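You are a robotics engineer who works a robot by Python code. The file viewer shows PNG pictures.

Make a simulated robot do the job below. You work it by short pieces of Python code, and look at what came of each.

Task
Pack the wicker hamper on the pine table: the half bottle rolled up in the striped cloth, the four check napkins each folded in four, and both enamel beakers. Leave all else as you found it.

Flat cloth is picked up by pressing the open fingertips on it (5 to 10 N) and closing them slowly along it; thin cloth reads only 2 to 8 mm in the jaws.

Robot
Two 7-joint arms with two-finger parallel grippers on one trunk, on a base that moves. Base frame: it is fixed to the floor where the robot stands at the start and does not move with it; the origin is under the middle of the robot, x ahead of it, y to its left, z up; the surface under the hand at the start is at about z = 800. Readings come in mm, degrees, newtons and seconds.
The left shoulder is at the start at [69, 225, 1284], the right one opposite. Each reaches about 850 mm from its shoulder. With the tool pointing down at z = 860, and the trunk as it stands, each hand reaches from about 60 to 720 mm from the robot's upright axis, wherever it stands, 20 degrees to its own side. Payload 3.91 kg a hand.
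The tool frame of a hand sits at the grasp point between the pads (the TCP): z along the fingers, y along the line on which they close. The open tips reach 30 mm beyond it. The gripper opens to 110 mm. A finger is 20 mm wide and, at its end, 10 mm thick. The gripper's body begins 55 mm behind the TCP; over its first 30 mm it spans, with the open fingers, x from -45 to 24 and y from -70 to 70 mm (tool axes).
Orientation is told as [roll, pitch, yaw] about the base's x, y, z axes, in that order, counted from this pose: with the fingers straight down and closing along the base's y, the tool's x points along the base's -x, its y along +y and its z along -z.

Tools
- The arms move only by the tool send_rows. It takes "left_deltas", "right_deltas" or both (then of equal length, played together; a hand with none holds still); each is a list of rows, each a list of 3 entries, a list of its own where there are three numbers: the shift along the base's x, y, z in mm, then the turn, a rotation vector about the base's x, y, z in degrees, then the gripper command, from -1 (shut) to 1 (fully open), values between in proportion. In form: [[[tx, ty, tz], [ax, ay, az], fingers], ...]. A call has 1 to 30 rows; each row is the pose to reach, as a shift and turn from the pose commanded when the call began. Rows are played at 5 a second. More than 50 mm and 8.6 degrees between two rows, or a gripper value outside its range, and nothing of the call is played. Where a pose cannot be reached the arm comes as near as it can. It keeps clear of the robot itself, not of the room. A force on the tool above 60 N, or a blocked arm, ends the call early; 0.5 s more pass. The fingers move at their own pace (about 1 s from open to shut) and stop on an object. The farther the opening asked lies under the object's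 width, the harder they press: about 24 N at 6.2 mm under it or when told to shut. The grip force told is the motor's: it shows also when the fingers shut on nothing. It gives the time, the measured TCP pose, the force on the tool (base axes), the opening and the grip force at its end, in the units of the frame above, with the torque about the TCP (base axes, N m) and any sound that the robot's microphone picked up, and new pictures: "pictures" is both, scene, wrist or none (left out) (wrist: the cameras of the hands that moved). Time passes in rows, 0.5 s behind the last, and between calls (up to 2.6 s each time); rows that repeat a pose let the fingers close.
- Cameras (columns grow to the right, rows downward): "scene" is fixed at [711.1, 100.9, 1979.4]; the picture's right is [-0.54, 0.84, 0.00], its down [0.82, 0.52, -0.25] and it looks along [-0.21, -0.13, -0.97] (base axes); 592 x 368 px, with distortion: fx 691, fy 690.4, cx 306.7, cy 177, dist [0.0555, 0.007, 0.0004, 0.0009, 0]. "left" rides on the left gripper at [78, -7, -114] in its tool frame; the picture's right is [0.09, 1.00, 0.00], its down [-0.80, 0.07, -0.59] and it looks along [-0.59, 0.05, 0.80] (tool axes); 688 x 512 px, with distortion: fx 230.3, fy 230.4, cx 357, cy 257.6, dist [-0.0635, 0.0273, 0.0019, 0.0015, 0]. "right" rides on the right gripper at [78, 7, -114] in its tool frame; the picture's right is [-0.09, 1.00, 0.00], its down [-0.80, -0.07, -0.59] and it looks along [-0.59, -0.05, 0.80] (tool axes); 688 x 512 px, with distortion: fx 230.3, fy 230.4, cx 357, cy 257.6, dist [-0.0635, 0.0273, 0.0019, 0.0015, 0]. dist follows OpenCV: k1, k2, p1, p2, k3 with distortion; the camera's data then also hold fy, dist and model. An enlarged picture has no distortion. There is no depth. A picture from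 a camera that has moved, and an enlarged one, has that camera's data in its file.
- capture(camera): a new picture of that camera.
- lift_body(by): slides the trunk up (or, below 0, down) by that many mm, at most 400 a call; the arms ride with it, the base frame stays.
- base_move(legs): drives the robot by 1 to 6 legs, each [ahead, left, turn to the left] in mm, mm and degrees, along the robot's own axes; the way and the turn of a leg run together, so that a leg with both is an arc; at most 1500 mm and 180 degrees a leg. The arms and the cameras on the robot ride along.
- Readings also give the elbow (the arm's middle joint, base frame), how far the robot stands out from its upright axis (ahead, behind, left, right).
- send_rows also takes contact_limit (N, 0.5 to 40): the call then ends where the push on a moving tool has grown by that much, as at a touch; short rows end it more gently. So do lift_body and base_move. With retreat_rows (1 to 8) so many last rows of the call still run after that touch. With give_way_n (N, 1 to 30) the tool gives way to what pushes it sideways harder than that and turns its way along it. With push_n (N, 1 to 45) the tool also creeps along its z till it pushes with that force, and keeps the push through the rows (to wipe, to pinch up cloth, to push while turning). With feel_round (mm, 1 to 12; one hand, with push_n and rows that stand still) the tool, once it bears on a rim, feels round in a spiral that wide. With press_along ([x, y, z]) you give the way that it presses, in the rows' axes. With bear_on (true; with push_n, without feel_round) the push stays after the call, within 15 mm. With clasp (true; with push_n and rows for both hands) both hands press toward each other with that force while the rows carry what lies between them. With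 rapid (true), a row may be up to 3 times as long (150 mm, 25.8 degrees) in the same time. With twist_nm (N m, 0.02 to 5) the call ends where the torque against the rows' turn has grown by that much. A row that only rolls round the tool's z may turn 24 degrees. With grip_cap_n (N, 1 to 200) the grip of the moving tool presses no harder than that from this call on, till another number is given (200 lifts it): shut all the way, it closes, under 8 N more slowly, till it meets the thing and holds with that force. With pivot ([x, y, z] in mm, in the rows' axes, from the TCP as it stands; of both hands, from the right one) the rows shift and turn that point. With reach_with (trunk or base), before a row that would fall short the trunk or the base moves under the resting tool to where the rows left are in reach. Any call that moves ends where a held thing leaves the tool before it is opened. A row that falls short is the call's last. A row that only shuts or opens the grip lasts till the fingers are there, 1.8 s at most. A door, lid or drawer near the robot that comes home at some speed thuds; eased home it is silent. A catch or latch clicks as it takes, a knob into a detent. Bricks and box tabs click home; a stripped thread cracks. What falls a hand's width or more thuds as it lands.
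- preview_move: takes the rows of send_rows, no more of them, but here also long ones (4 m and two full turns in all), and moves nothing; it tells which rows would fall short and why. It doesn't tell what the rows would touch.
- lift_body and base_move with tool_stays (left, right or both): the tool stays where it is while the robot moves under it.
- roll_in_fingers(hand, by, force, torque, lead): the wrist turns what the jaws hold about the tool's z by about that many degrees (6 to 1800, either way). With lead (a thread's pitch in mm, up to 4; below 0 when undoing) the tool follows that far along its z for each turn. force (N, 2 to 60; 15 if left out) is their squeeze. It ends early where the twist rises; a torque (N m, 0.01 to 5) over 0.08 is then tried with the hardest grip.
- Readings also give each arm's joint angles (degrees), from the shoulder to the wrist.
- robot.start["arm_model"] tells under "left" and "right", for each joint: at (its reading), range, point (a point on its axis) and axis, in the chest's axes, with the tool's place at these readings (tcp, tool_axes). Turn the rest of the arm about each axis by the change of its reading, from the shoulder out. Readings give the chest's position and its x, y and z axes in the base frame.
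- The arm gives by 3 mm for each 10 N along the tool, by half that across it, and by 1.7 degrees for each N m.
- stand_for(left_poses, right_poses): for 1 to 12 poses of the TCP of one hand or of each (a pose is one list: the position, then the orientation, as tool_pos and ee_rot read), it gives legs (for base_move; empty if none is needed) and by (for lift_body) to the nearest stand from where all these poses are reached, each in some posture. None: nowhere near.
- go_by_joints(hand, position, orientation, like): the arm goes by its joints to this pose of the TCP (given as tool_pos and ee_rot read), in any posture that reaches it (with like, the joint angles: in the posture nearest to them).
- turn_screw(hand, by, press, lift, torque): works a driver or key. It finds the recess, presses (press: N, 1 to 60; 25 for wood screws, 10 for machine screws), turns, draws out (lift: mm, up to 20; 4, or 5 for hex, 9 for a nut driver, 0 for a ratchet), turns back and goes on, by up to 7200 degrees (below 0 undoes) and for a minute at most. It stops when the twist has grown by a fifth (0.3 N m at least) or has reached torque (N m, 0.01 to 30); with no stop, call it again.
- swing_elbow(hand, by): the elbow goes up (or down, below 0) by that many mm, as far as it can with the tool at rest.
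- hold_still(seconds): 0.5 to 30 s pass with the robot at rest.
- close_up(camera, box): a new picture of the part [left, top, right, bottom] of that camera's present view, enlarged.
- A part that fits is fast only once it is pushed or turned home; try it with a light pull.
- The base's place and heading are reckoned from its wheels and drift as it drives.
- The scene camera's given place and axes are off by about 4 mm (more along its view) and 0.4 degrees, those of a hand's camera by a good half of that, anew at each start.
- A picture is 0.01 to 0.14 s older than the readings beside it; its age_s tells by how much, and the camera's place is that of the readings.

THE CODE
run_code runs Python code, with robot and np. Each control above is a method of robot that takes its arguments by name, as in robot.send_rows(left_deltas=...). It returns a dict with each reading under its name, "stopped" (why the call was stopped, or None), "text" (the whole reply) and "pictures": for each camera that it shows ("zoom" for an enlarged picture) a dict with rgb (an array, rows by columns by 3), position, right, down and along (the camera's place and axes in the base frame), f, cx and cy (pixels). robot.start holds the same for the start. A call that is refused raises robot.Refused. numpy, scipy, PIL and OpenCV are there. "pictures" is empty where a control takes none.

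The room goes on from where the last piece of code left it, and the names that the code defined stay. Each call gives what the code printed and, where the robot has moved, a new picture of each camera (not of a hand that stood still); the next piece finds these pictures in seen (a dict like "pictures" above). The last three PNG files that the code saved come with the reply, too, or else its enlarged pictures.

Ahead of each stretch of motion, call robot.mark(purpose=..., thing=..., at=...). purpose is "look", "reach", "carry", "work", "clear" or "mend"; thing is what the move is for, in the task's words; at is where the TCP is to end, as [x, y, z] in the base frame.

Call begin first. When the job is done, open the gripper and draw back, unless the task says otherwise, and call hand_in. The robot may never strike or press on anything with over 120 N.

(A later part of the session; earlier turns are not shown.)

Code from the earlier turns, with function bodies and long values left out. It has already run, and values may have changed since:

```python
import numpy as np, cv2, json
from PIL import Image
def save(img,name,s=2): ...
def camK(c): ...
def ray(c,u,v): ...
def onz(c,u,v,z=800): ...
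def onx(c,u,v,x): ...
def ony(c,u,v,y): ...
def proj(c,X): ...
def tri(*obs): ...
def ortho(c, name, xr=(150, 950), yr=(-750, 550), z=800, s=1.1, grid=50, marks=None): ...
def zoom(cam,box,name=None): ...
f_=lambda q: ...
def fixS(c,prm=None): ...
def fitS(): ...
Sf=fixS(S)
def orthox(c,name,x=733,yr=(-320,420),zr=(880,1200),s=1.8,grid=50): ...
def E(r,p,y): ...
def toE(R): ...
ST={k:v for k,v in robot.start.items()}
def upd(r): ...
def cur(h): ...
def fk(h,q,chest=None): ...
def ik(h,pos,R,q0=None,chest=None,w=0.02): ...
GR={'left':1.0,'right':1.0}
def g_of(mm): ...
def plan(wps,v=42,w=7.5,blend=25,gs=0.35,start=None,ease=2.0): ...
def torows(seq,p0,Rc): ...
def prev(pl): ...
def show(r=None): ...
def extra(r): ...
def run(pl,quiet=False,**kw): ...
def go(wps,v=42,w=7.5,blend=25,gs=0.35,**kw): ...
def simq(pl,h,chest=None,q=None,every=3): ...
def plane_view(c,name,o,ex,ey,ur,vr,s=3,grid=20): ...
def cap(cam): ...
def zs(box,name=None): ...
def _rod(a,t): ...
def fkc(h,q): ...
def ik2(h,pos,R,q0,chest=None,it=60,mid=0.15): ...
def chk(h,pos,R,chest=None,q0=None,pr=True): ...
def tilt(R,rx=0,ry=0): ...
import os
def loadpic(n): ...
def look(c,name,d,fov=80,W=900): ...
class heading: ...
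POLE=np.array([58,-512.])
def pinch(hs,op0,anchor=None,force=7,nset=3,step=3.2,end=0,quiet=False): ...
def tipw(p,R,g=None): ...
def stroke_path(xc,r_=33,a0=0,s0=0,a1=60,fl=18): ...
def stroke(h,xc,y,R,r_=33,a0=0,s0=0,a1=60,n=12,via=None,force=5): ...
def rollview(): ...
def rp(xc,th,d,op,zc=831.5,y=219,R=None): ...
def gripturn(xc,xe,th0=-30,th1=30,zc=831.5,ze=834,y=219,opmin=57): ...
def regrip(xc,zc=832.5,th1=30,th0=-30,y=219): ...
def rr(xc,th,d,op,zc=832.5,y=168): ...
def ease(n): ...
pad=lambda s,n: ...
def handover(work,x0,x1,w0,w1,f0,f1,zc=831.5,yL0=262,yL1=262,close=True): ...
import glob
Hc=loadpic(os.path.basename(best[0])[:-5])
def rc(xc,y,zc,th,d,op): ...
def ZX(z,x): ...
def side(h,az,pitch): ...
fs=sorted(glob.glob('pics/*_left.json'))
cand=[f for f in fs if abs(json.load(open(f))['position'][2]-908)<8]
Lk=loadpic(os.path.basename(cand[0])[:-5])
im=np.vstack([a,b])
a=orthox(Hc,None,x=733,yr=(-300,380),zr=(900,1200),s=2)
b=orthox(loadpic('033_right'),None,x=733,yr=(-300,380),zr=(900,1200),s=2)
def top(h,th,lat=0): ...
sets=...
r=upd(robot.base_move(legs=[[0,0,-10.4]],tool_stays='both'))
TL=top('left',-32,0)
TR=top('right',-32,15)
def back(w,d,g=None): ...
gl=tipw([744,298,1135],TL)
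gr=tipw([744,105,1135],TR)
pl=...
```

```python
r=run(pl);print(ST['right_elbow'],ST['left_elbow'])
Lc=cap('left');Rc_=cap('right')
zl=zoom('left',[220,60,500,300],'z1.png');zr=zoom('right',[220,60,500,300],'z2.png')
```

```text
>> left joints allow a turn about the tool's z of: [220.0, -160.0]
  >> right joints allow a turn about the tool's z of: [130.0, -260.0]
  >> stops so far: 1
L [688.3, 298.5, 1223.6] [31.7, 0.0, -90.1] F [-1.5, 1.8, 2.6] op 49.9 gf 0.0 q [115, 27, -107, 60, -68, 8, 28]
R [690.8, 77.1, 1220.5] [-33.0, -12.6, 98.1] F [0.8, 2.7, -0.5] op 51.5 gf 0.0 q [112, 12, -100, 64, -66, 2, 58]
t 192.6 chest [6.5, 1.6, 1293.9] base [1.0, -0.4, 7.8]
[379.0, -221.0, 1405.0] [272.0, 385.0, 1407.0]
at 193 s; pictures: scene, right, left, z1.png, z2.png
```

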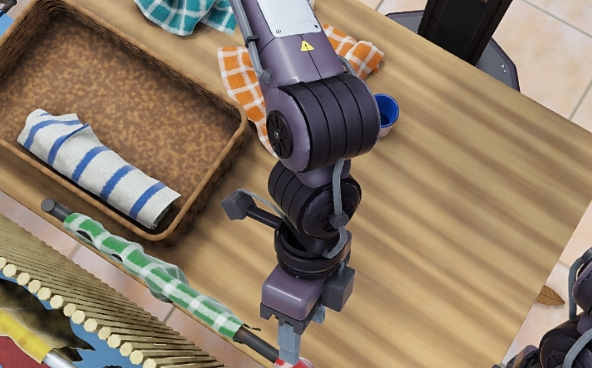

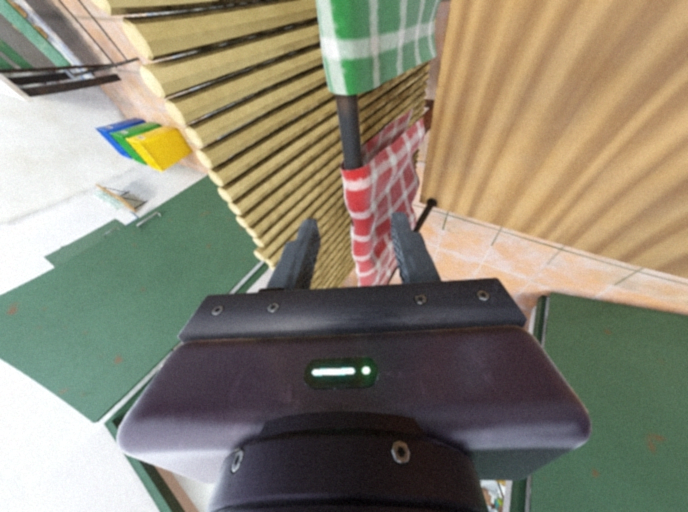

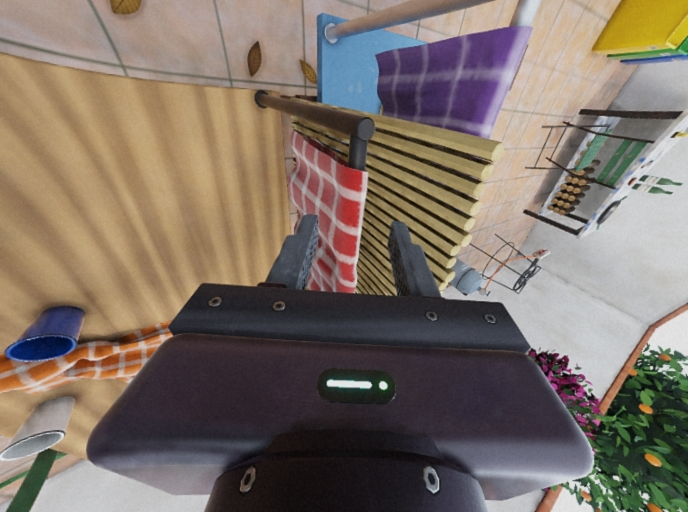

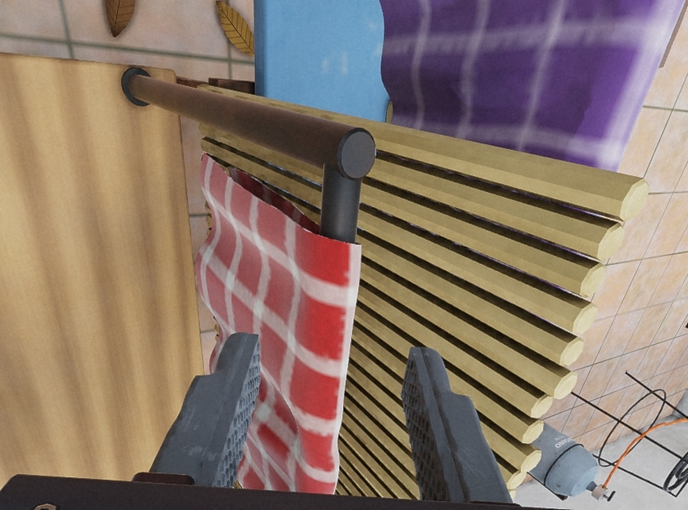

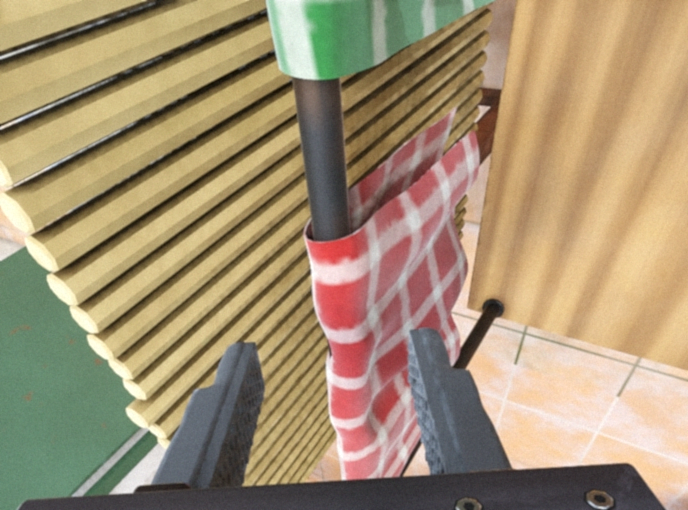

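```python
def ray_rail(c,u,v):  # plane through the ray, parallel to y: returns (nx,nz,d)
    p,r=ray(c,u,v);n=np.array([r[2],-r[0]]);n/=np.linalg.norm(n);return n,n@p[[0,2]]
obs=[(zl,(322+358)/2,205),(zr,(302+345)/2,150),(Lk,*proj(Lk,[733,45,1143])[0]),(Sf,648/2.5,866/2.5)]
A=np.array([ray_rail(*o)[0] for o in obs]);b=np.array([ray_rail(*o)[1] for o in obs])
sol=np.linalg.lstsq(A,b,rcond=None)[0];print('rail',sol,A@sol-b)
for o in obs[:2]:
    p,r_=ray(*o);print(o[0]['position'],onz(*o,sol[1]).round(1))
print('width',np.linalg.norm(onz(zl,322,205,1138)-onz(zl,358,205,1138)))
print('left end of fold',onz(zl,345,240,1146).round(0),'right end',onz(zr,325,240,1146).round(0),'green left end',onz(zr,315,79,1146).round(0))
print('post top',onz(zl,355,153,1147).round(0))
print('screen top', [onz(zl,640,195,z).round(0) for z in(1180,1200,1230)],[onz(zr,10,210,z).round(0) for z in(1180,1200,1230)])
# bottom right corners of the red napkin, front and back flap
print('front',tri((zr,474,130),(Lk,*proj(Lk,[733,81,1004])[0])),'back',tri((zr,453,110),(Lk,*proj(Lk,[733,87,984])[0])))
print('front left',[onx(zl,204,152,x).round(0) for x in(725,735)])
```

```text
rail [ 739.40868885 1143.55042913] [-4.09133893 -0.06143195  2.330914    4.52362413]
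[ 622.2  376.3 1317.7] [ 734.5  333.4 1143.6]
[ 637.   -28.3 1293.2] [ 739.3   42.2 1143.6]
width 18.03792497034708
left end of fold [ 737.  320. 1146.] right end [ 741.   76. 1146.] green left end [ 738.   20. 1146.]
post top [ 737.  353. 1147.]
screen top [array([ 889.,  341., 1180.]), array([ 850.,  346., 1200.]), array([ 792.,  354., 1230.])] [array([ 917.,   81., 1180.]), array([ 867.,   62., 1200.]), array([ 793.,   33., 1230.])]
front (array([ 729.98847188,   83.24352829, 1003.61569281]), [0.6, 0.6]) back (array([749.18483184,  79.52541821, 987.12268513]), [1.5, 1.5])
front left [array([ 725.,  332., 1005.]), array([735., 328., 974.])]
at 193 s; pictures: none, as the robot has not moved
```

```python
zl2=zoom('left',[280,110,345,175],'z1.png')
zr2=zoom('right',[385,85,450,150],'z2.png')
print('front left',tri((zl,204,152),(Hc,*proj(Hc,[733,329,986])[0])))
print([ (x,onx(zl,232,165,x).round(0)) for x in(740,748,755)])
def intool(h,c,u,v,zt=30):
    p,Rc=cur(h);o,r_=ray(c,u,v);M=Rc.as_matrix();o=M.T@(o-p);r_=M.T@r_
    return o+r_*(zt-o[2])/r_[2]
zl3=zoom('left',[295,195,425,265],'z3.png')
print(intool('left',zl,259,335),intool('left',zl,411,348),intool('right',zr,256,343),intool('right',zr,410,330))
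```

```text
front left (array([732.06993108, 329.00119665, 985.83950158]), [0.9, 0.9])
[(740, array([ 740.,  326., 1010.])), (748, array([748., 323., 989.])), (755, array([755., 320., 971.]))]
[  4.87353782 -27.56053982  30.        ] [ 4.65312712 24.42670165 30.        ] [  7.65923011 -27.30956836  30.        ] [ 7.94032206 24.88838613 30.        ]
at 193 s; pictures: z1.png, z2.png, z3.png
```

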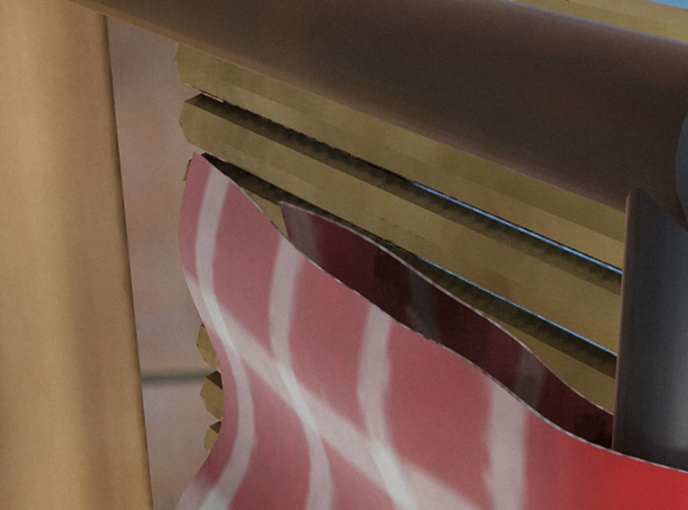

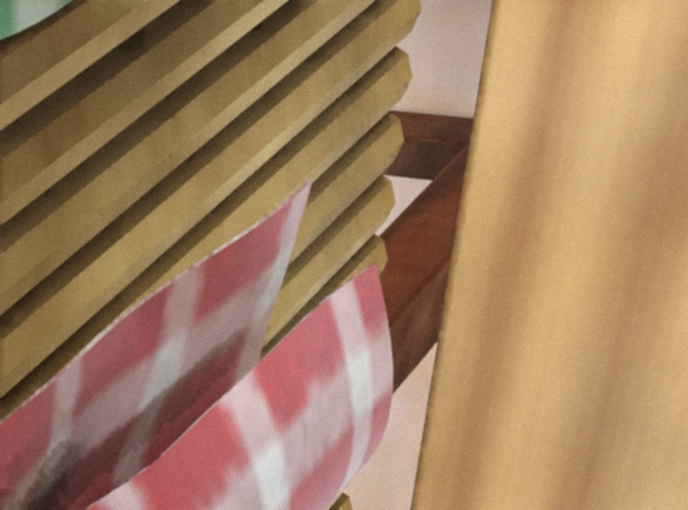

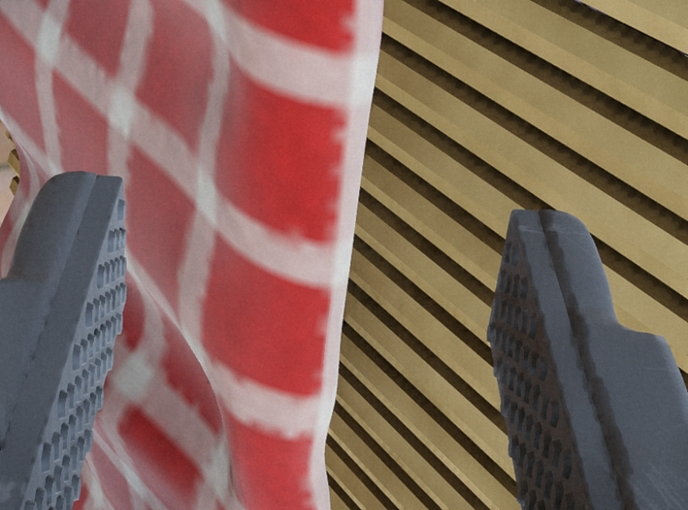

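```python
RAIL=np.array([739.5,0,1140.])
def railw(h,y,d,op,th=-32,lat=0,off=0):
    R=top(h,th,lat);t=np.radians(-th);u=np.array([np.sin(t),0,-np.cos(t)]);w=np.array([np.cos(t),0,np.sin(t)])
    zt=R.as_matrix()[:,2]
    tip=RAIL+[0,y,0]+zt*d/(zt@u)+w*off
    return tipw(tip,R,None if op is None else(-1 if op==0 else g_of(op)))
r=go({'left':[railw('left',292,-25,44),railw('left',292,10,40)],'right':[railw('right',104,-25,44,lat=15),railw('right',104,3,40,lat=15,off=3)]},v=16,blend=5)
zl=zoom('left',[280,140,440,290],'z1.png');zr=zoom('right',[280,140,440,290],'z2.png')
```

```text
>> left joints allow a turn about the tool's z of: [220.0, -350.0]
  >> right joints allow a turn about the tool's z of: [250.0, -260.0]
  >> stops so far: 1
L [728.9, 292.2, 1156.5] [32.5, 0.0, -90.1] F [1.3, 0.8, 1.0] op 40.9 gf 0.0 q [107, 21, -110, 51, -59, 8, 27]
R [729.2, 97.2, 1163.5] [-32.7, -12.4, 98.1] F [0.4, 1.6, -0.2] op 40.5 gf 0.0 q [106, 4, -104, 49, -60, 4, 52]
t 194.5 chest [7.2, 1.9, 1294.0] base [1.1, -0.4, 7.8]
at 194 s; pictures: scene, right, left, z1.png, z2.png
```

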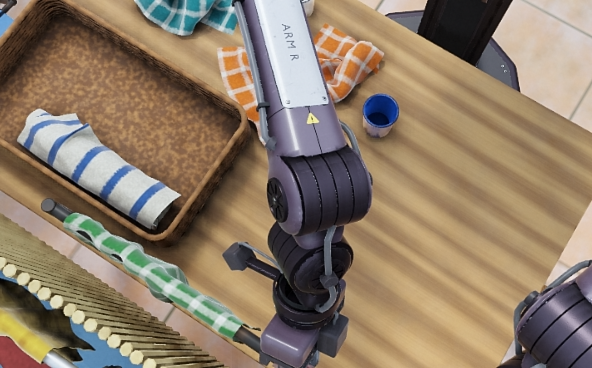

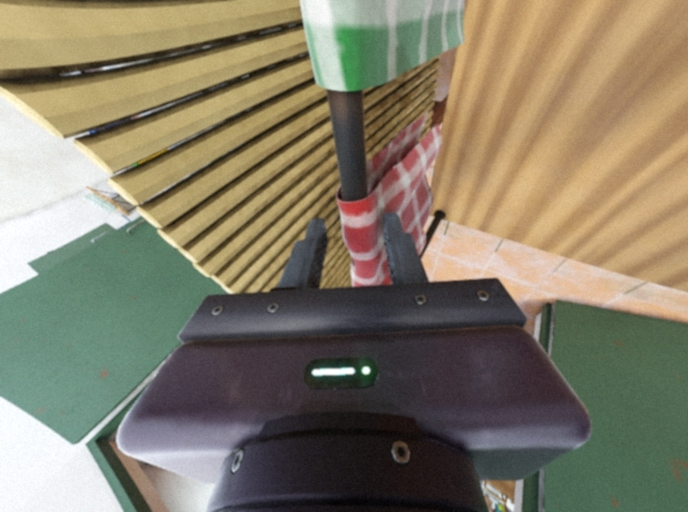

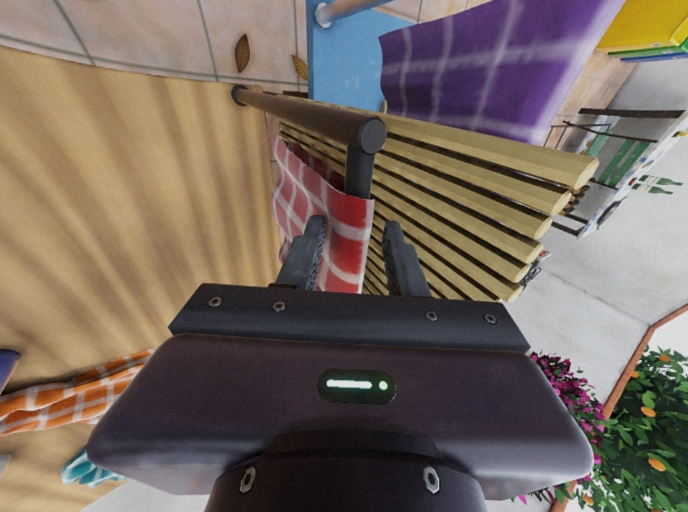

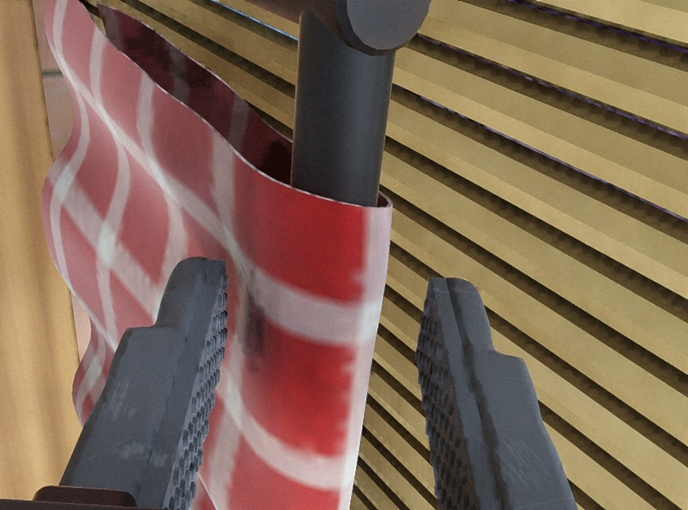

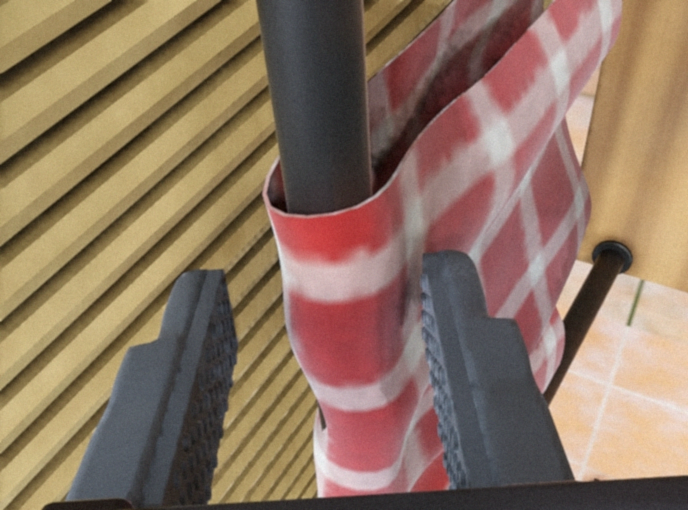

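```python
t=np.radians(32);U=np.array([np.sin(t),0,-np.cos(t)]);Wd=np.array([np.cos(t),0,np.sin(t)])
robot.mark(purpose='work',thing='red check napkin',at=[736,97,1152])
p0,Rc=cur('right');g=GR['right']
r=run({'right':[(p0+Wd*k,Rc,g) for k in(2.5,4.5,6,7.2,8.4,9.6,10.8,12)]},contact_limit=5)
p1,_=cur('right');print('moved',(p1-p0)@Wd)
r=run({'right':[(p1+U*k,Rc,g) for k in(2,5,8,11,13)]})
zr=zoom('right',[280,90,470,290],'z2.png')
```

```text
>> right joints allow a turn about the tool's z of: [250.0, -250.0]
  >> stops so far: 1
L [728.9, 291.7, 1156.8] [32.6, 0.0, -90.1] F [0.5, 1.9, -0.4] op 40.9 gf 0.1 q [107, 21, -110, 51, -59, 8, 27]
R [737.1, 97.7, 1168.2] [-32.3, -12.4, 98.1] F [-3.5, 2.0, -2.9] op 41.5 gf 2.5 q [106, 2, -104, 44, -60, 6, 50]
t 196.3 chest [6.4, 1.9, 1293.9] base [1.0, -0.5, 7.8]
moved 9.190200501531834
  >> right joints allow a turn about the tool's z of: [250.0, -250.0]
  >> stops so far: 1
L [728.6, 292.1, 1156.7] [32.6, 0.0, -90.1] F [-0.4, 1.6, -0.3] op 40.9 gf 0.0 q [107, 21, -110, 50, -59, 8, 27]
R [743.5, 98.6, 1157.9] [-32.6, -12.8, 98.4] F [-7.5, 1.7, -4.0] op 42.0 gf 4.3 q [104, 1, -105, 42, -58, 6, 49]
t 197.7 chest [5.5, 2.1, 1294.0] base [1.0, -0.4, 7.8]
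at 198 s; pictures: scene, right, z2.png
```

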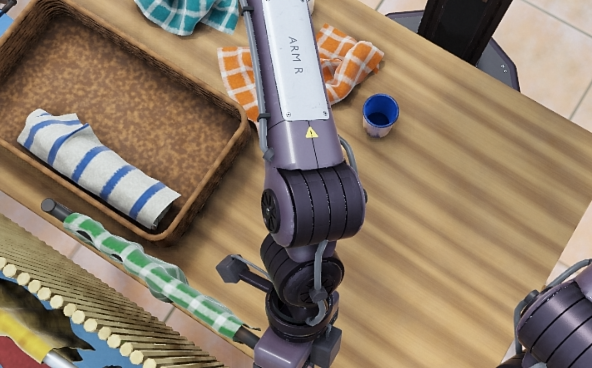

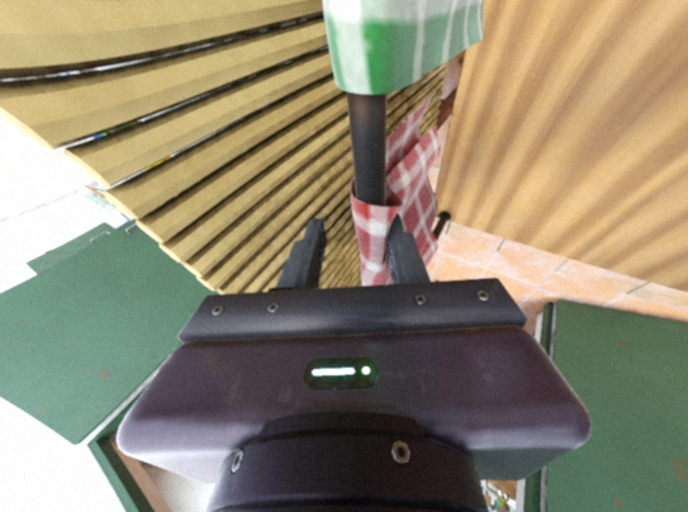

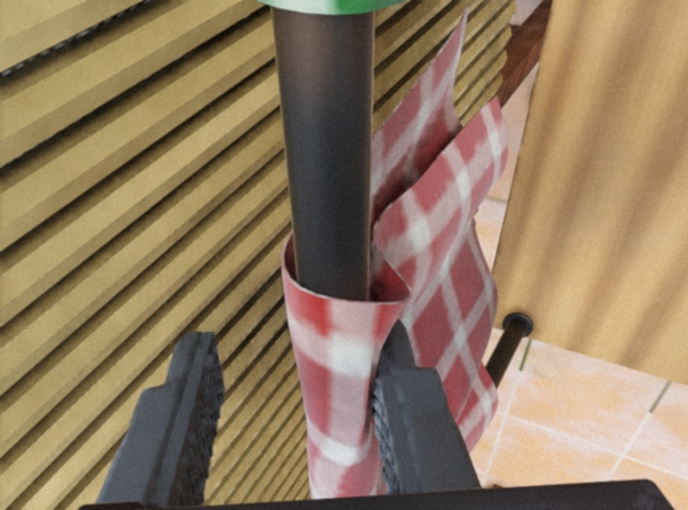

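```python
pL,RLc=cur('left');pR,RRc_=cur('right')
Ls=[(pL,RLc,g_of(o)) for o in(35,29,23,17)]+[(pL,RLc,-1)]
Rs=[(pR-Wd*k,RRc_,g_of(o)) for k,o in((2.5,35),(5.5,29),(8.5,23),(11,17))]+[(pR-Wd*11,RRc_,-1)]
r=run({'left':Ls,'right':Rs},grip_cap_n=10)
pL,RLc=cur('left');pR,RRc_=cur('right')
def pulloff(d0):
    ks=list(np.linspace(d0,-2,6)[1:])+list(np.arange(-3.2,-14,-1.2))+[-16,-19,-23]
    return [d0-k for k in ks]
r=run({'left':[(pL-U*k,RLc,-1) for k in pulloff(10)],'right':[(pR-U*k,RRc_,-1) for k in pulloff(16)]})
zl=zoom('left',[280,140,440,290],'z1.png');zr=zoom('right',[280,140,440,290],'z2.png')
```

```text
>> left joints allow a turn about the tool's z of: [220.0, -350.0]
  >> right joints allow a turn about the tool's z of: [250.0, -260.0]
  >> stops so far: 1
L [728.6, 291.9, 1156.4] [31.9, 0.1, -89.9] F [0.2, 1.1, -0.8] op 17.7 gf 9.5 q [107, 20, -110, 49, -60, 8, 27]
R [733.8, 97.6, 1150.6] [-32.6, -12.7, 98.2] F [-7.1, 1.0, -0.8] op 17.7 gf 9.6 q [104, 4, -104, 47, -58, 4, 51]
t 200.9 chest [5.9, 1.9, 1293.9] base [1.0, -0.4, 7.8]
  >> left joints allow a turn about the tool's z of: [220.0, -170.0]
  >> right joints allow a turn about the tool's z of: [260.0, -260.0]
  >> stops so far: 1
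L [710.9, 291.2, 1186.1] [32.3, -0.2, -89.8] F [0.6, 2.0, 1.3] op 2.3 gf 8.2 q [111, 24, -108, 56, -63, 7, 29]
R [714.4, 97.3, 1187.0] [-33.2, -12.6, 98.1] F [0.6, 3.8, -1.7] op 2.3 gf 9.4 q [109, 7, -103, 55, -61, 3, 56]
t 205.7 chest [6.8, 1.8, 1293.3] base [1.0, -0.4, 7.8]
at 206 s; pictures: scene, right, left, z1.png, z2.png
```

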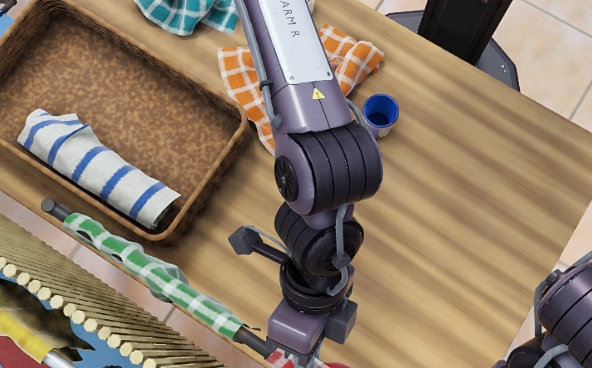

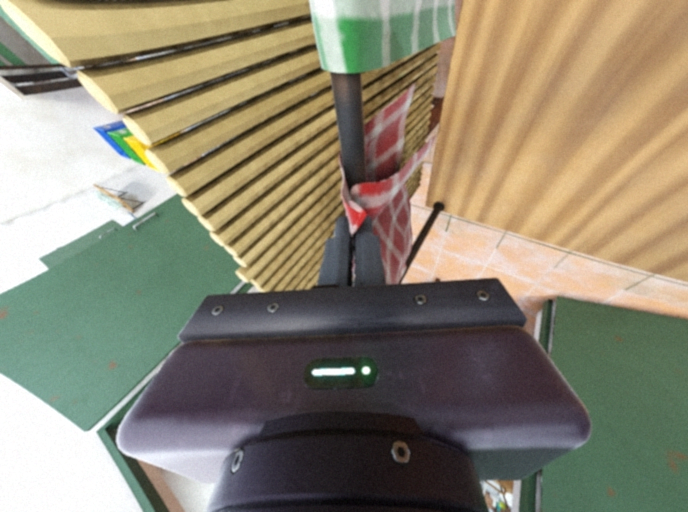

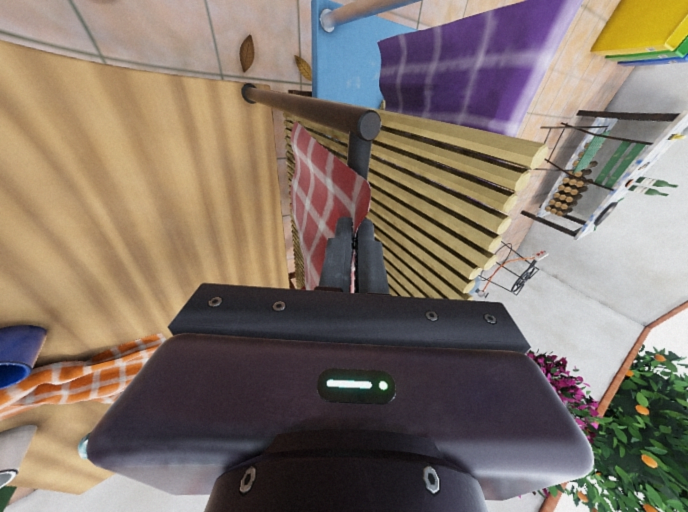

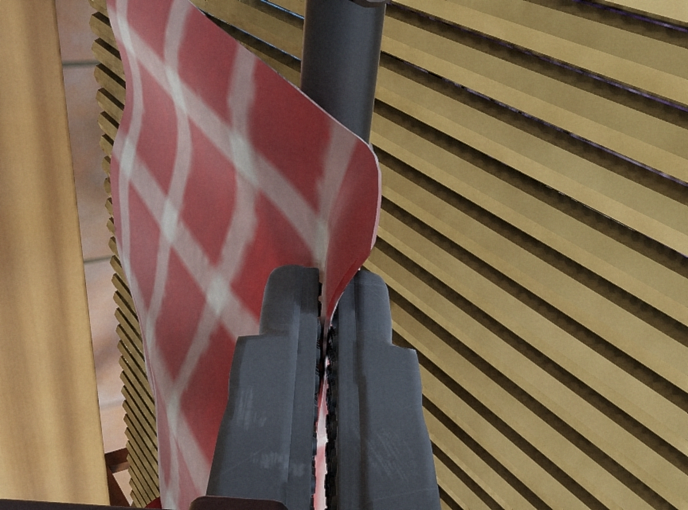

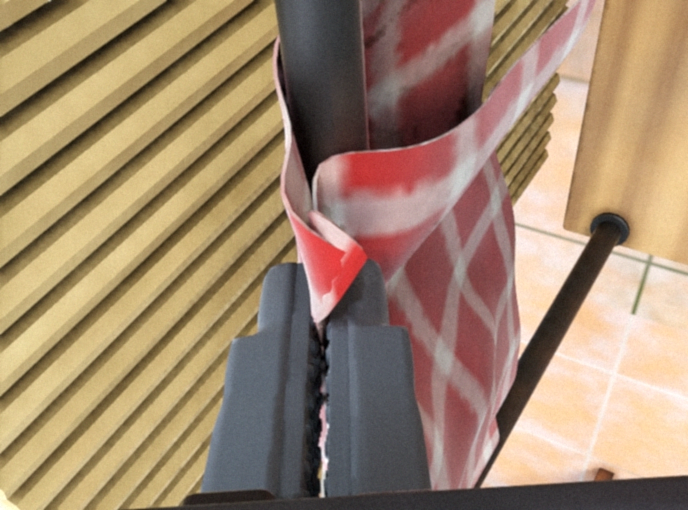

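```python
def both(x,z,th,yl,yr,latl=0,latr=15,g=-1):
    return tipw([x,yl,z],top('left',th,latl),g),tipw([x,yr,z],top('right',th,latr),g)
ws=[both(695,1182,-36,292,103),both(635,1150,-45,292,101),both(605,1070,-48,275,82),both(630,1000,-42,170,-25),both(655,975,-38,132,-63)]
pl=plan({'left':[w[0] for w in ws],'right':[w[1] for w in ws]},v=26,blend=18);pr=prev(pl)
if 'every row' in pr['text']:
    robot.mark(purpose='carry',thing='red check napkin',at=[479,132,836])
    r=run(pl,grip_cap_n=200)
    zl=zoom('left',[220,60,500,300],'z1.png');zr=zoom('right',[220,60,500,300],'z2.png');zs([150,150,400,368],'z3.png')
```

```text
every row is in reach
  >> left joints allow a turn about the tool's z of: [250.0, -270.0]
  >> right joints allow a turn about the tool's z of: [250.0, -240.0]
  >> stops so far: 1
L [636.8, 133.2, 997.5] [37.9, 0.3, -90.3] F [0.2, -1.3, -0.1] op 2.1 gf 24.0 q [94, 20, -110, 83, -49, -25, 50]
R [637.8, -70.3, 997.7] [-38.9, -11.9, 99.4] F [-0.3, 3.4, -1.1] op 2.2 gf 24.0 q [100, 43, -120, 99, -33, -21, 52]
t 210.8 chest [6.4, 0.3, 1293.2] base [1.0, -0.4, 7.8]
at 211 s; pictures: scene, right, left, z1.png, z2.png, z3.png
```

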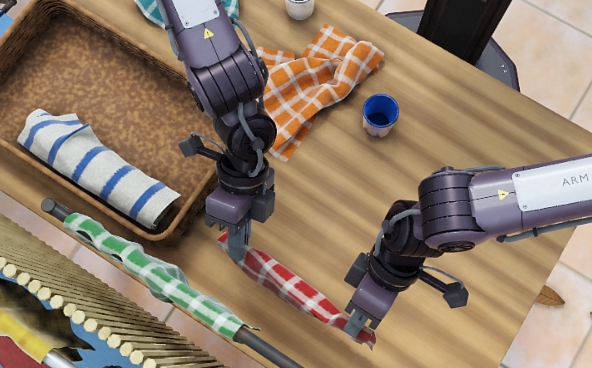

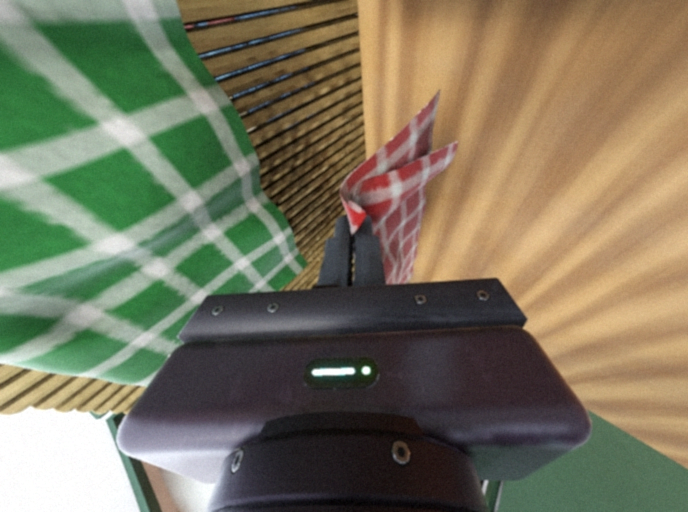

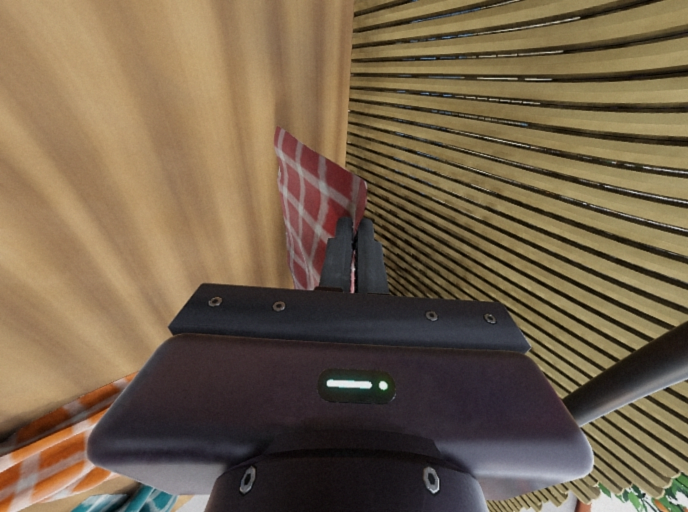

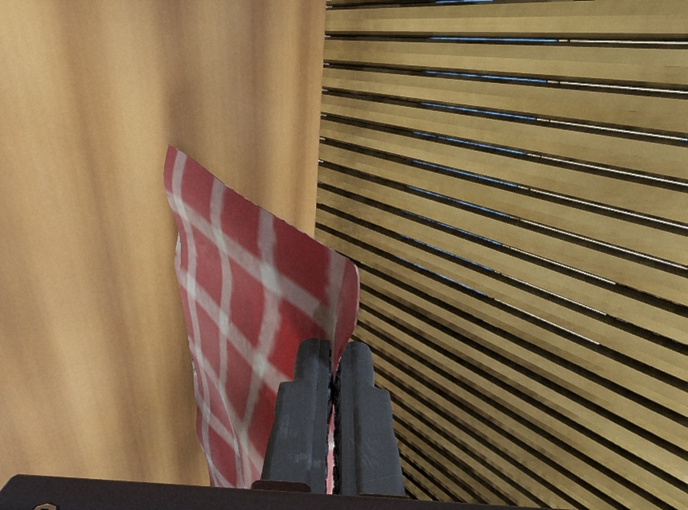

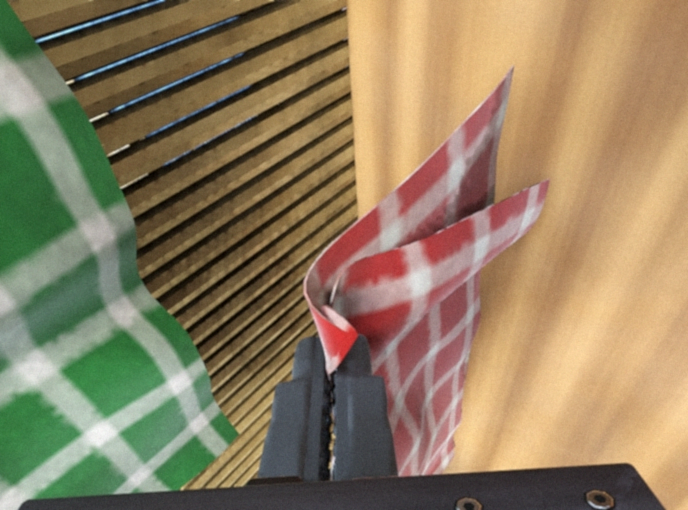

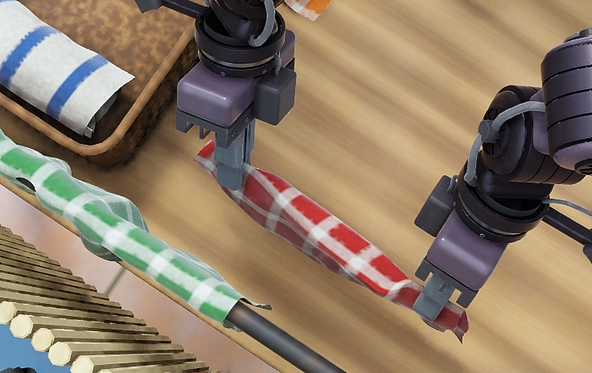

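```python
ws=[both(645,945,-38,133,-64),both(610,912,-38,133,-64),both(545,850,-38,134,-65),both(497,812,-38,134,-65)]
pl=plan({'left':[w[0] for w in ws],'right':[w[1] for w in ws]},v=18,blend=8);pr=prev(pl)
if 'every row' in pr['text']:
    r=run(pl)
    zl=zoom('left',[220,60,620,300],'z1.png');zr=zoom('right',[80,60,480,300],'z2.png')
    ortho(zs([180,130,440,368]),'o2.png',xr=(420,720),yr=(-180,230),s=2.4,grid=20,z=803);
```

```text
every row is in reach
  >> left joints allow a turn about the tool's z of: [250.0, -280.0]
  >> right joints allow a turn about the tool's z of: [250.0, -220.0]
  >> stops so far: 1
L [477.7, 133.6, 836.3] [38.1, -0.1, -89.7] F [0.2, -0.6, 2.8] op 2.1 gf 24.2 q [79, 26, -126, 100, -27, -49, 51]
R [479.1, -72.9, 835.5] [-39.1, -11.9, 99.4] F [1.2, 4.6, 0.6] op 2.2 gf 24.0 q [71, 48, -125, 109, 0, -45, 30]
t 214.4 chest [4.6, -0.1, 1294.0] base [1.1, -0.4, 7.8]
at 214 s; pictures: scene, right, left, z1.png, z2.png, o2.png
```

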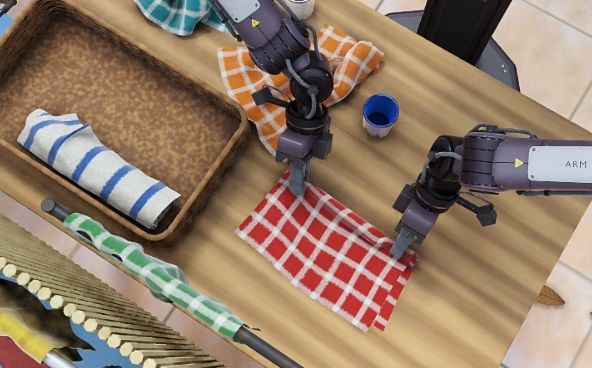

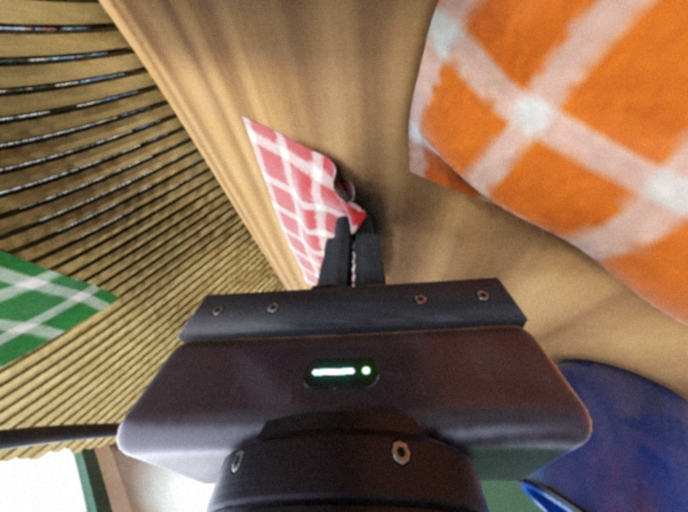

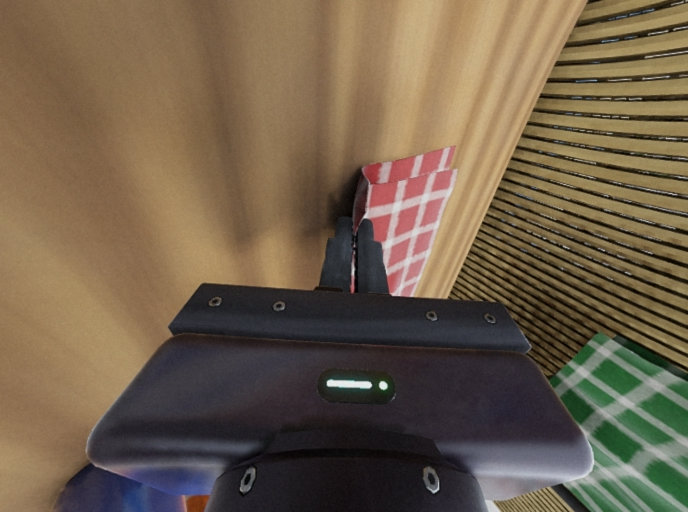

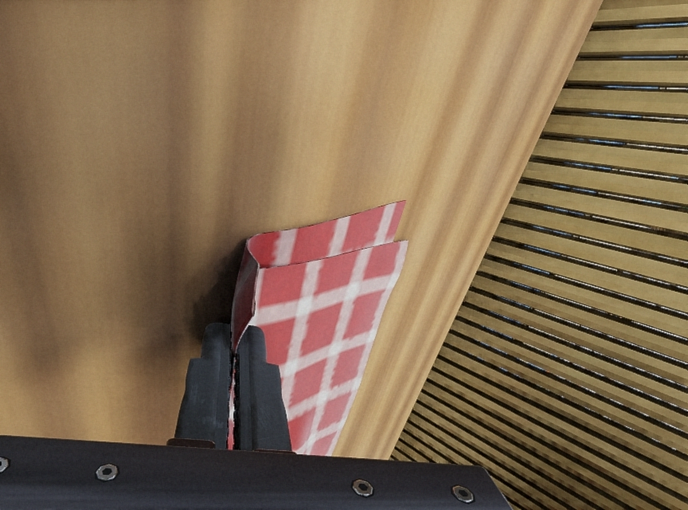

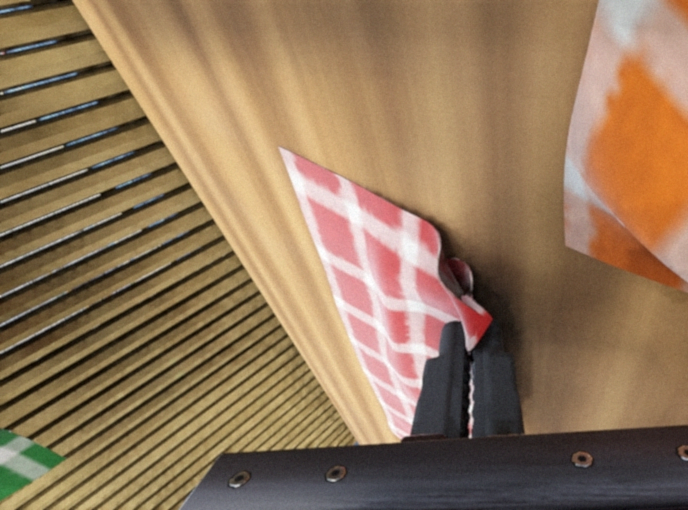

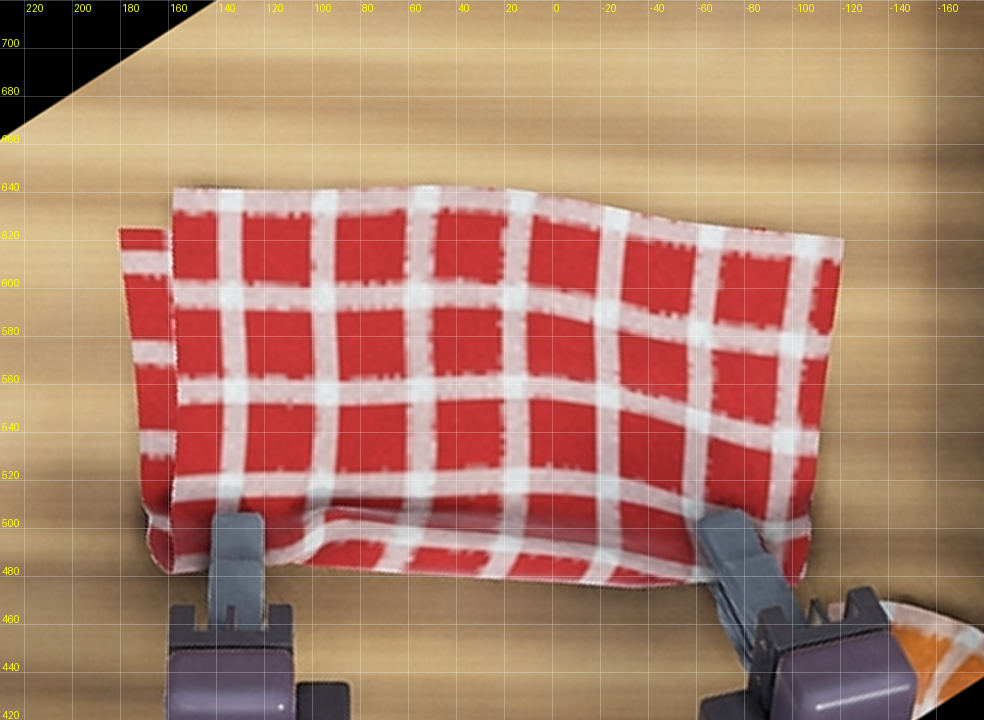

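```python
robot.mark(purpose='clear',thing='red check napkin',at=[430,170,930])
pL,RLc=cur('left');pR,RRc_=cur('right')
def rel(p,Rc):
    zt=Rc.as_matrix()[:,2]
    return [(p+[-2,0,1],Rc,g_of(8)),(p+[-4,0,3],Rc,g_of(16)),(p+[-12,0,6],Rc,g_of(20)),(p+[-24,0,11],Rc,g_of(22)),(p+[-36,0,24],Rc,g_of(24))]
Ls=rel(pL,RLc);Rs=rel(pR,RRc_)
pl=plan({'left':[([435,160,910],top('left',-30,0),g_of(30)),([420,300,980],top('left',-15,0),g_of(40))],
         'right':[([450,-65,915],top('right',-25,10),g_of(35)),([520,-30,950],tilt(E(0,0,150),0,-5),g_of(70))]},start={'left':Ls[-1],'right':Rs[-1]},blend=20)
full={'left':Ls+pl['left'],'right':Rs+pl['right']};pr=prev(full)
if 'every row' in pr['text']:
    r=run(full)
    ortho(zs([180,130,440,368]),'o2.png',xr=(420,720),yr=(-180,230),s=2.4,grid=20,z=803);
    ortho(cap('right'),'o1.png',xr=(420,720),yr=(-180,230),s=2.4,grid=20,z=803);
```

```text
every row is in reach
  >> left joints allow a turn about the tool's z of: [220.0, -130.0]
  >> right joints allow a turn about the tool's z of: [160.0, -200.0]
  >> stops so far: 1
L [420.4, 299.3, 980.0] [15.4, 0.0, -90.3] F [0.0, 0.3, -0.2] op 39.0 gf 0.2 q [101, 61, -115, 119, -64, -14, 47]
R [519.9, -30.8, 948.6] [-2.7, 4.4, 150.1] F [-0.9, -0.1, -0.8] op 71.0 gf 0.0 q [93, 25, -109, 90, -70, -3, 12]
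t 219.4 chest [5.2, 1.6, 1293.9] base [1.1, -0.4, 7.8]
at 219 s; pictures: scene, right, left, o2.png, o1.png
```

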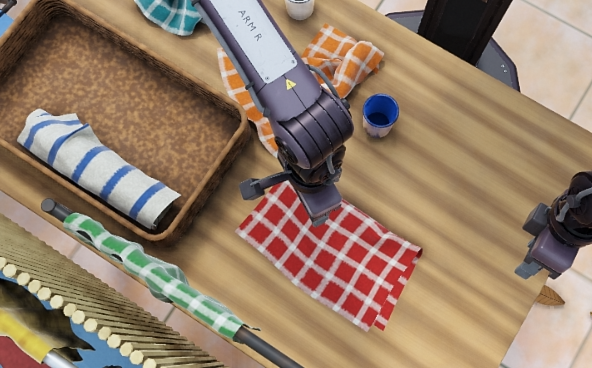

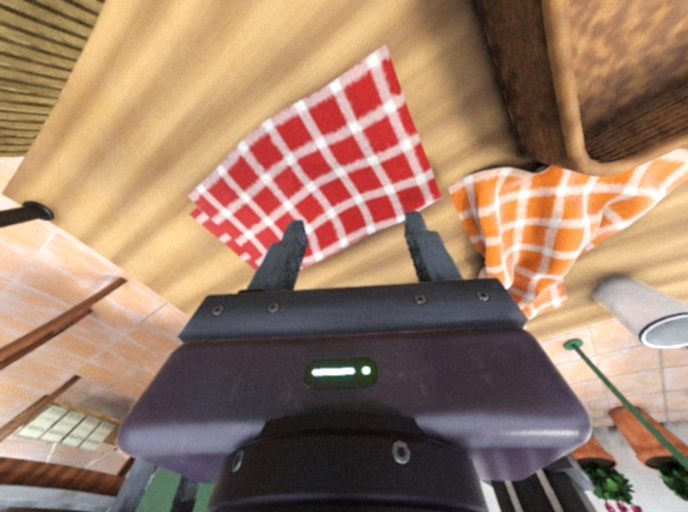

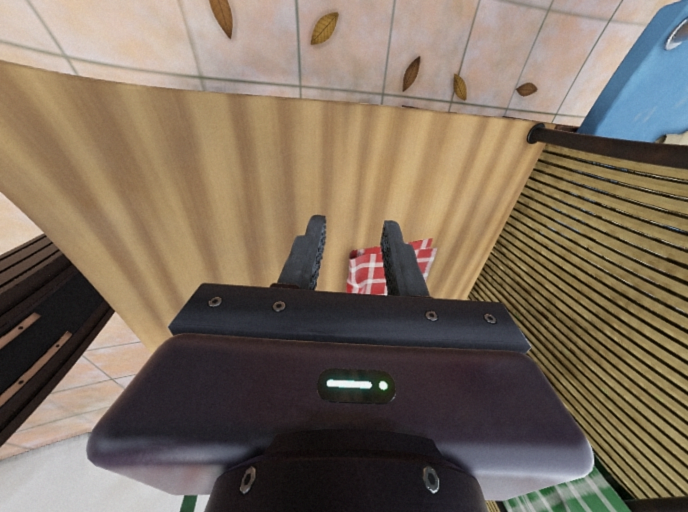

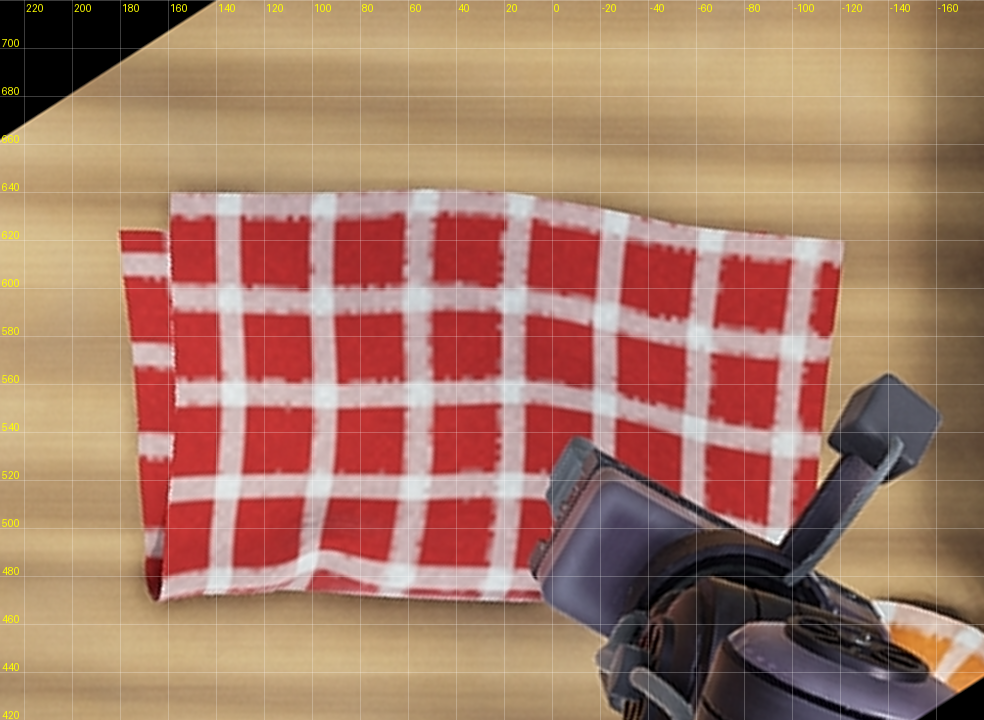

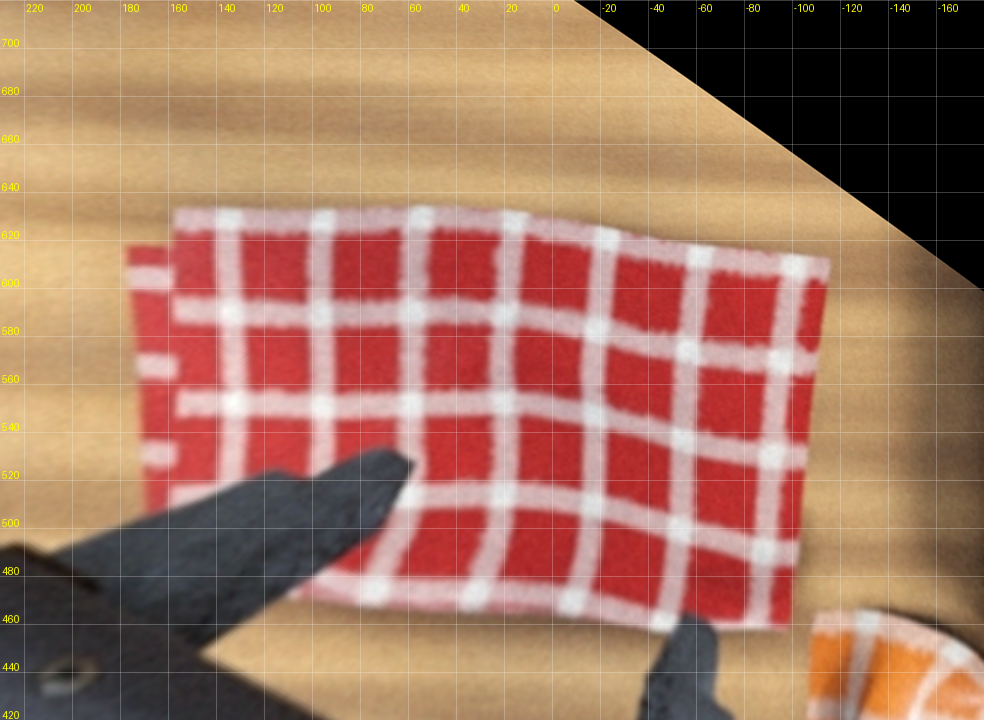

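```python
RP=E(0,0,180)
robot.mark(purpose='reach',thing='red check napkin',at=[549,30,833])
pl=plan({'right':[([545,22,880],RP,g_of(70)),([549,30,836],RP,g_of(70))]},v=25,blend=12);pr=prev(pl)
if 'every row' in pr['text']:
    r=run(pl,quiet=True)
    r=pinch(['right'],70,None,force=8,step=5)
    zr=zoom('right',[180,60,540,300],'z2.png')
    ortho(zs([180,130,440,368]),'o2.png',xr=(420,720),yr=(-180,230),s=2.4,grid=20,z=803);
```

```text
every row is in reach
  >> right joints allow a turn about the tool's z of: [330.0, -160.0]
  >> stops so far: 1
  >> left_mean force: [0.14, 0.48, -0.44]
  >> right_mean force: [-0.17, 0.6, 7.29]
  >> right joints allow a turn about the tool's z of: [320.0, -160.0]
  >> stops so far: 1
L [419.9, 299.8, 980.1] [15.4, 0.0, -90.3] F [1.4, -0.3, -0.6] op 39.0 gf 0.0 q [101, 61, -115, 118, -64, -14, 47]
R [549.1, 31.9, 831.3] [-0.1, 0.2, -180.0] F [0.8, 2.0, 7.7] op 11.2 gf 22.2 q [81, 3, -119, 55, -60, 8, -26]
t 226.9 chest [4.0, 2.7, 1293.9] base [1.0, -0.4, 7.8]
at 227 s; pictures: scene, right, z2.png, o2.png
```

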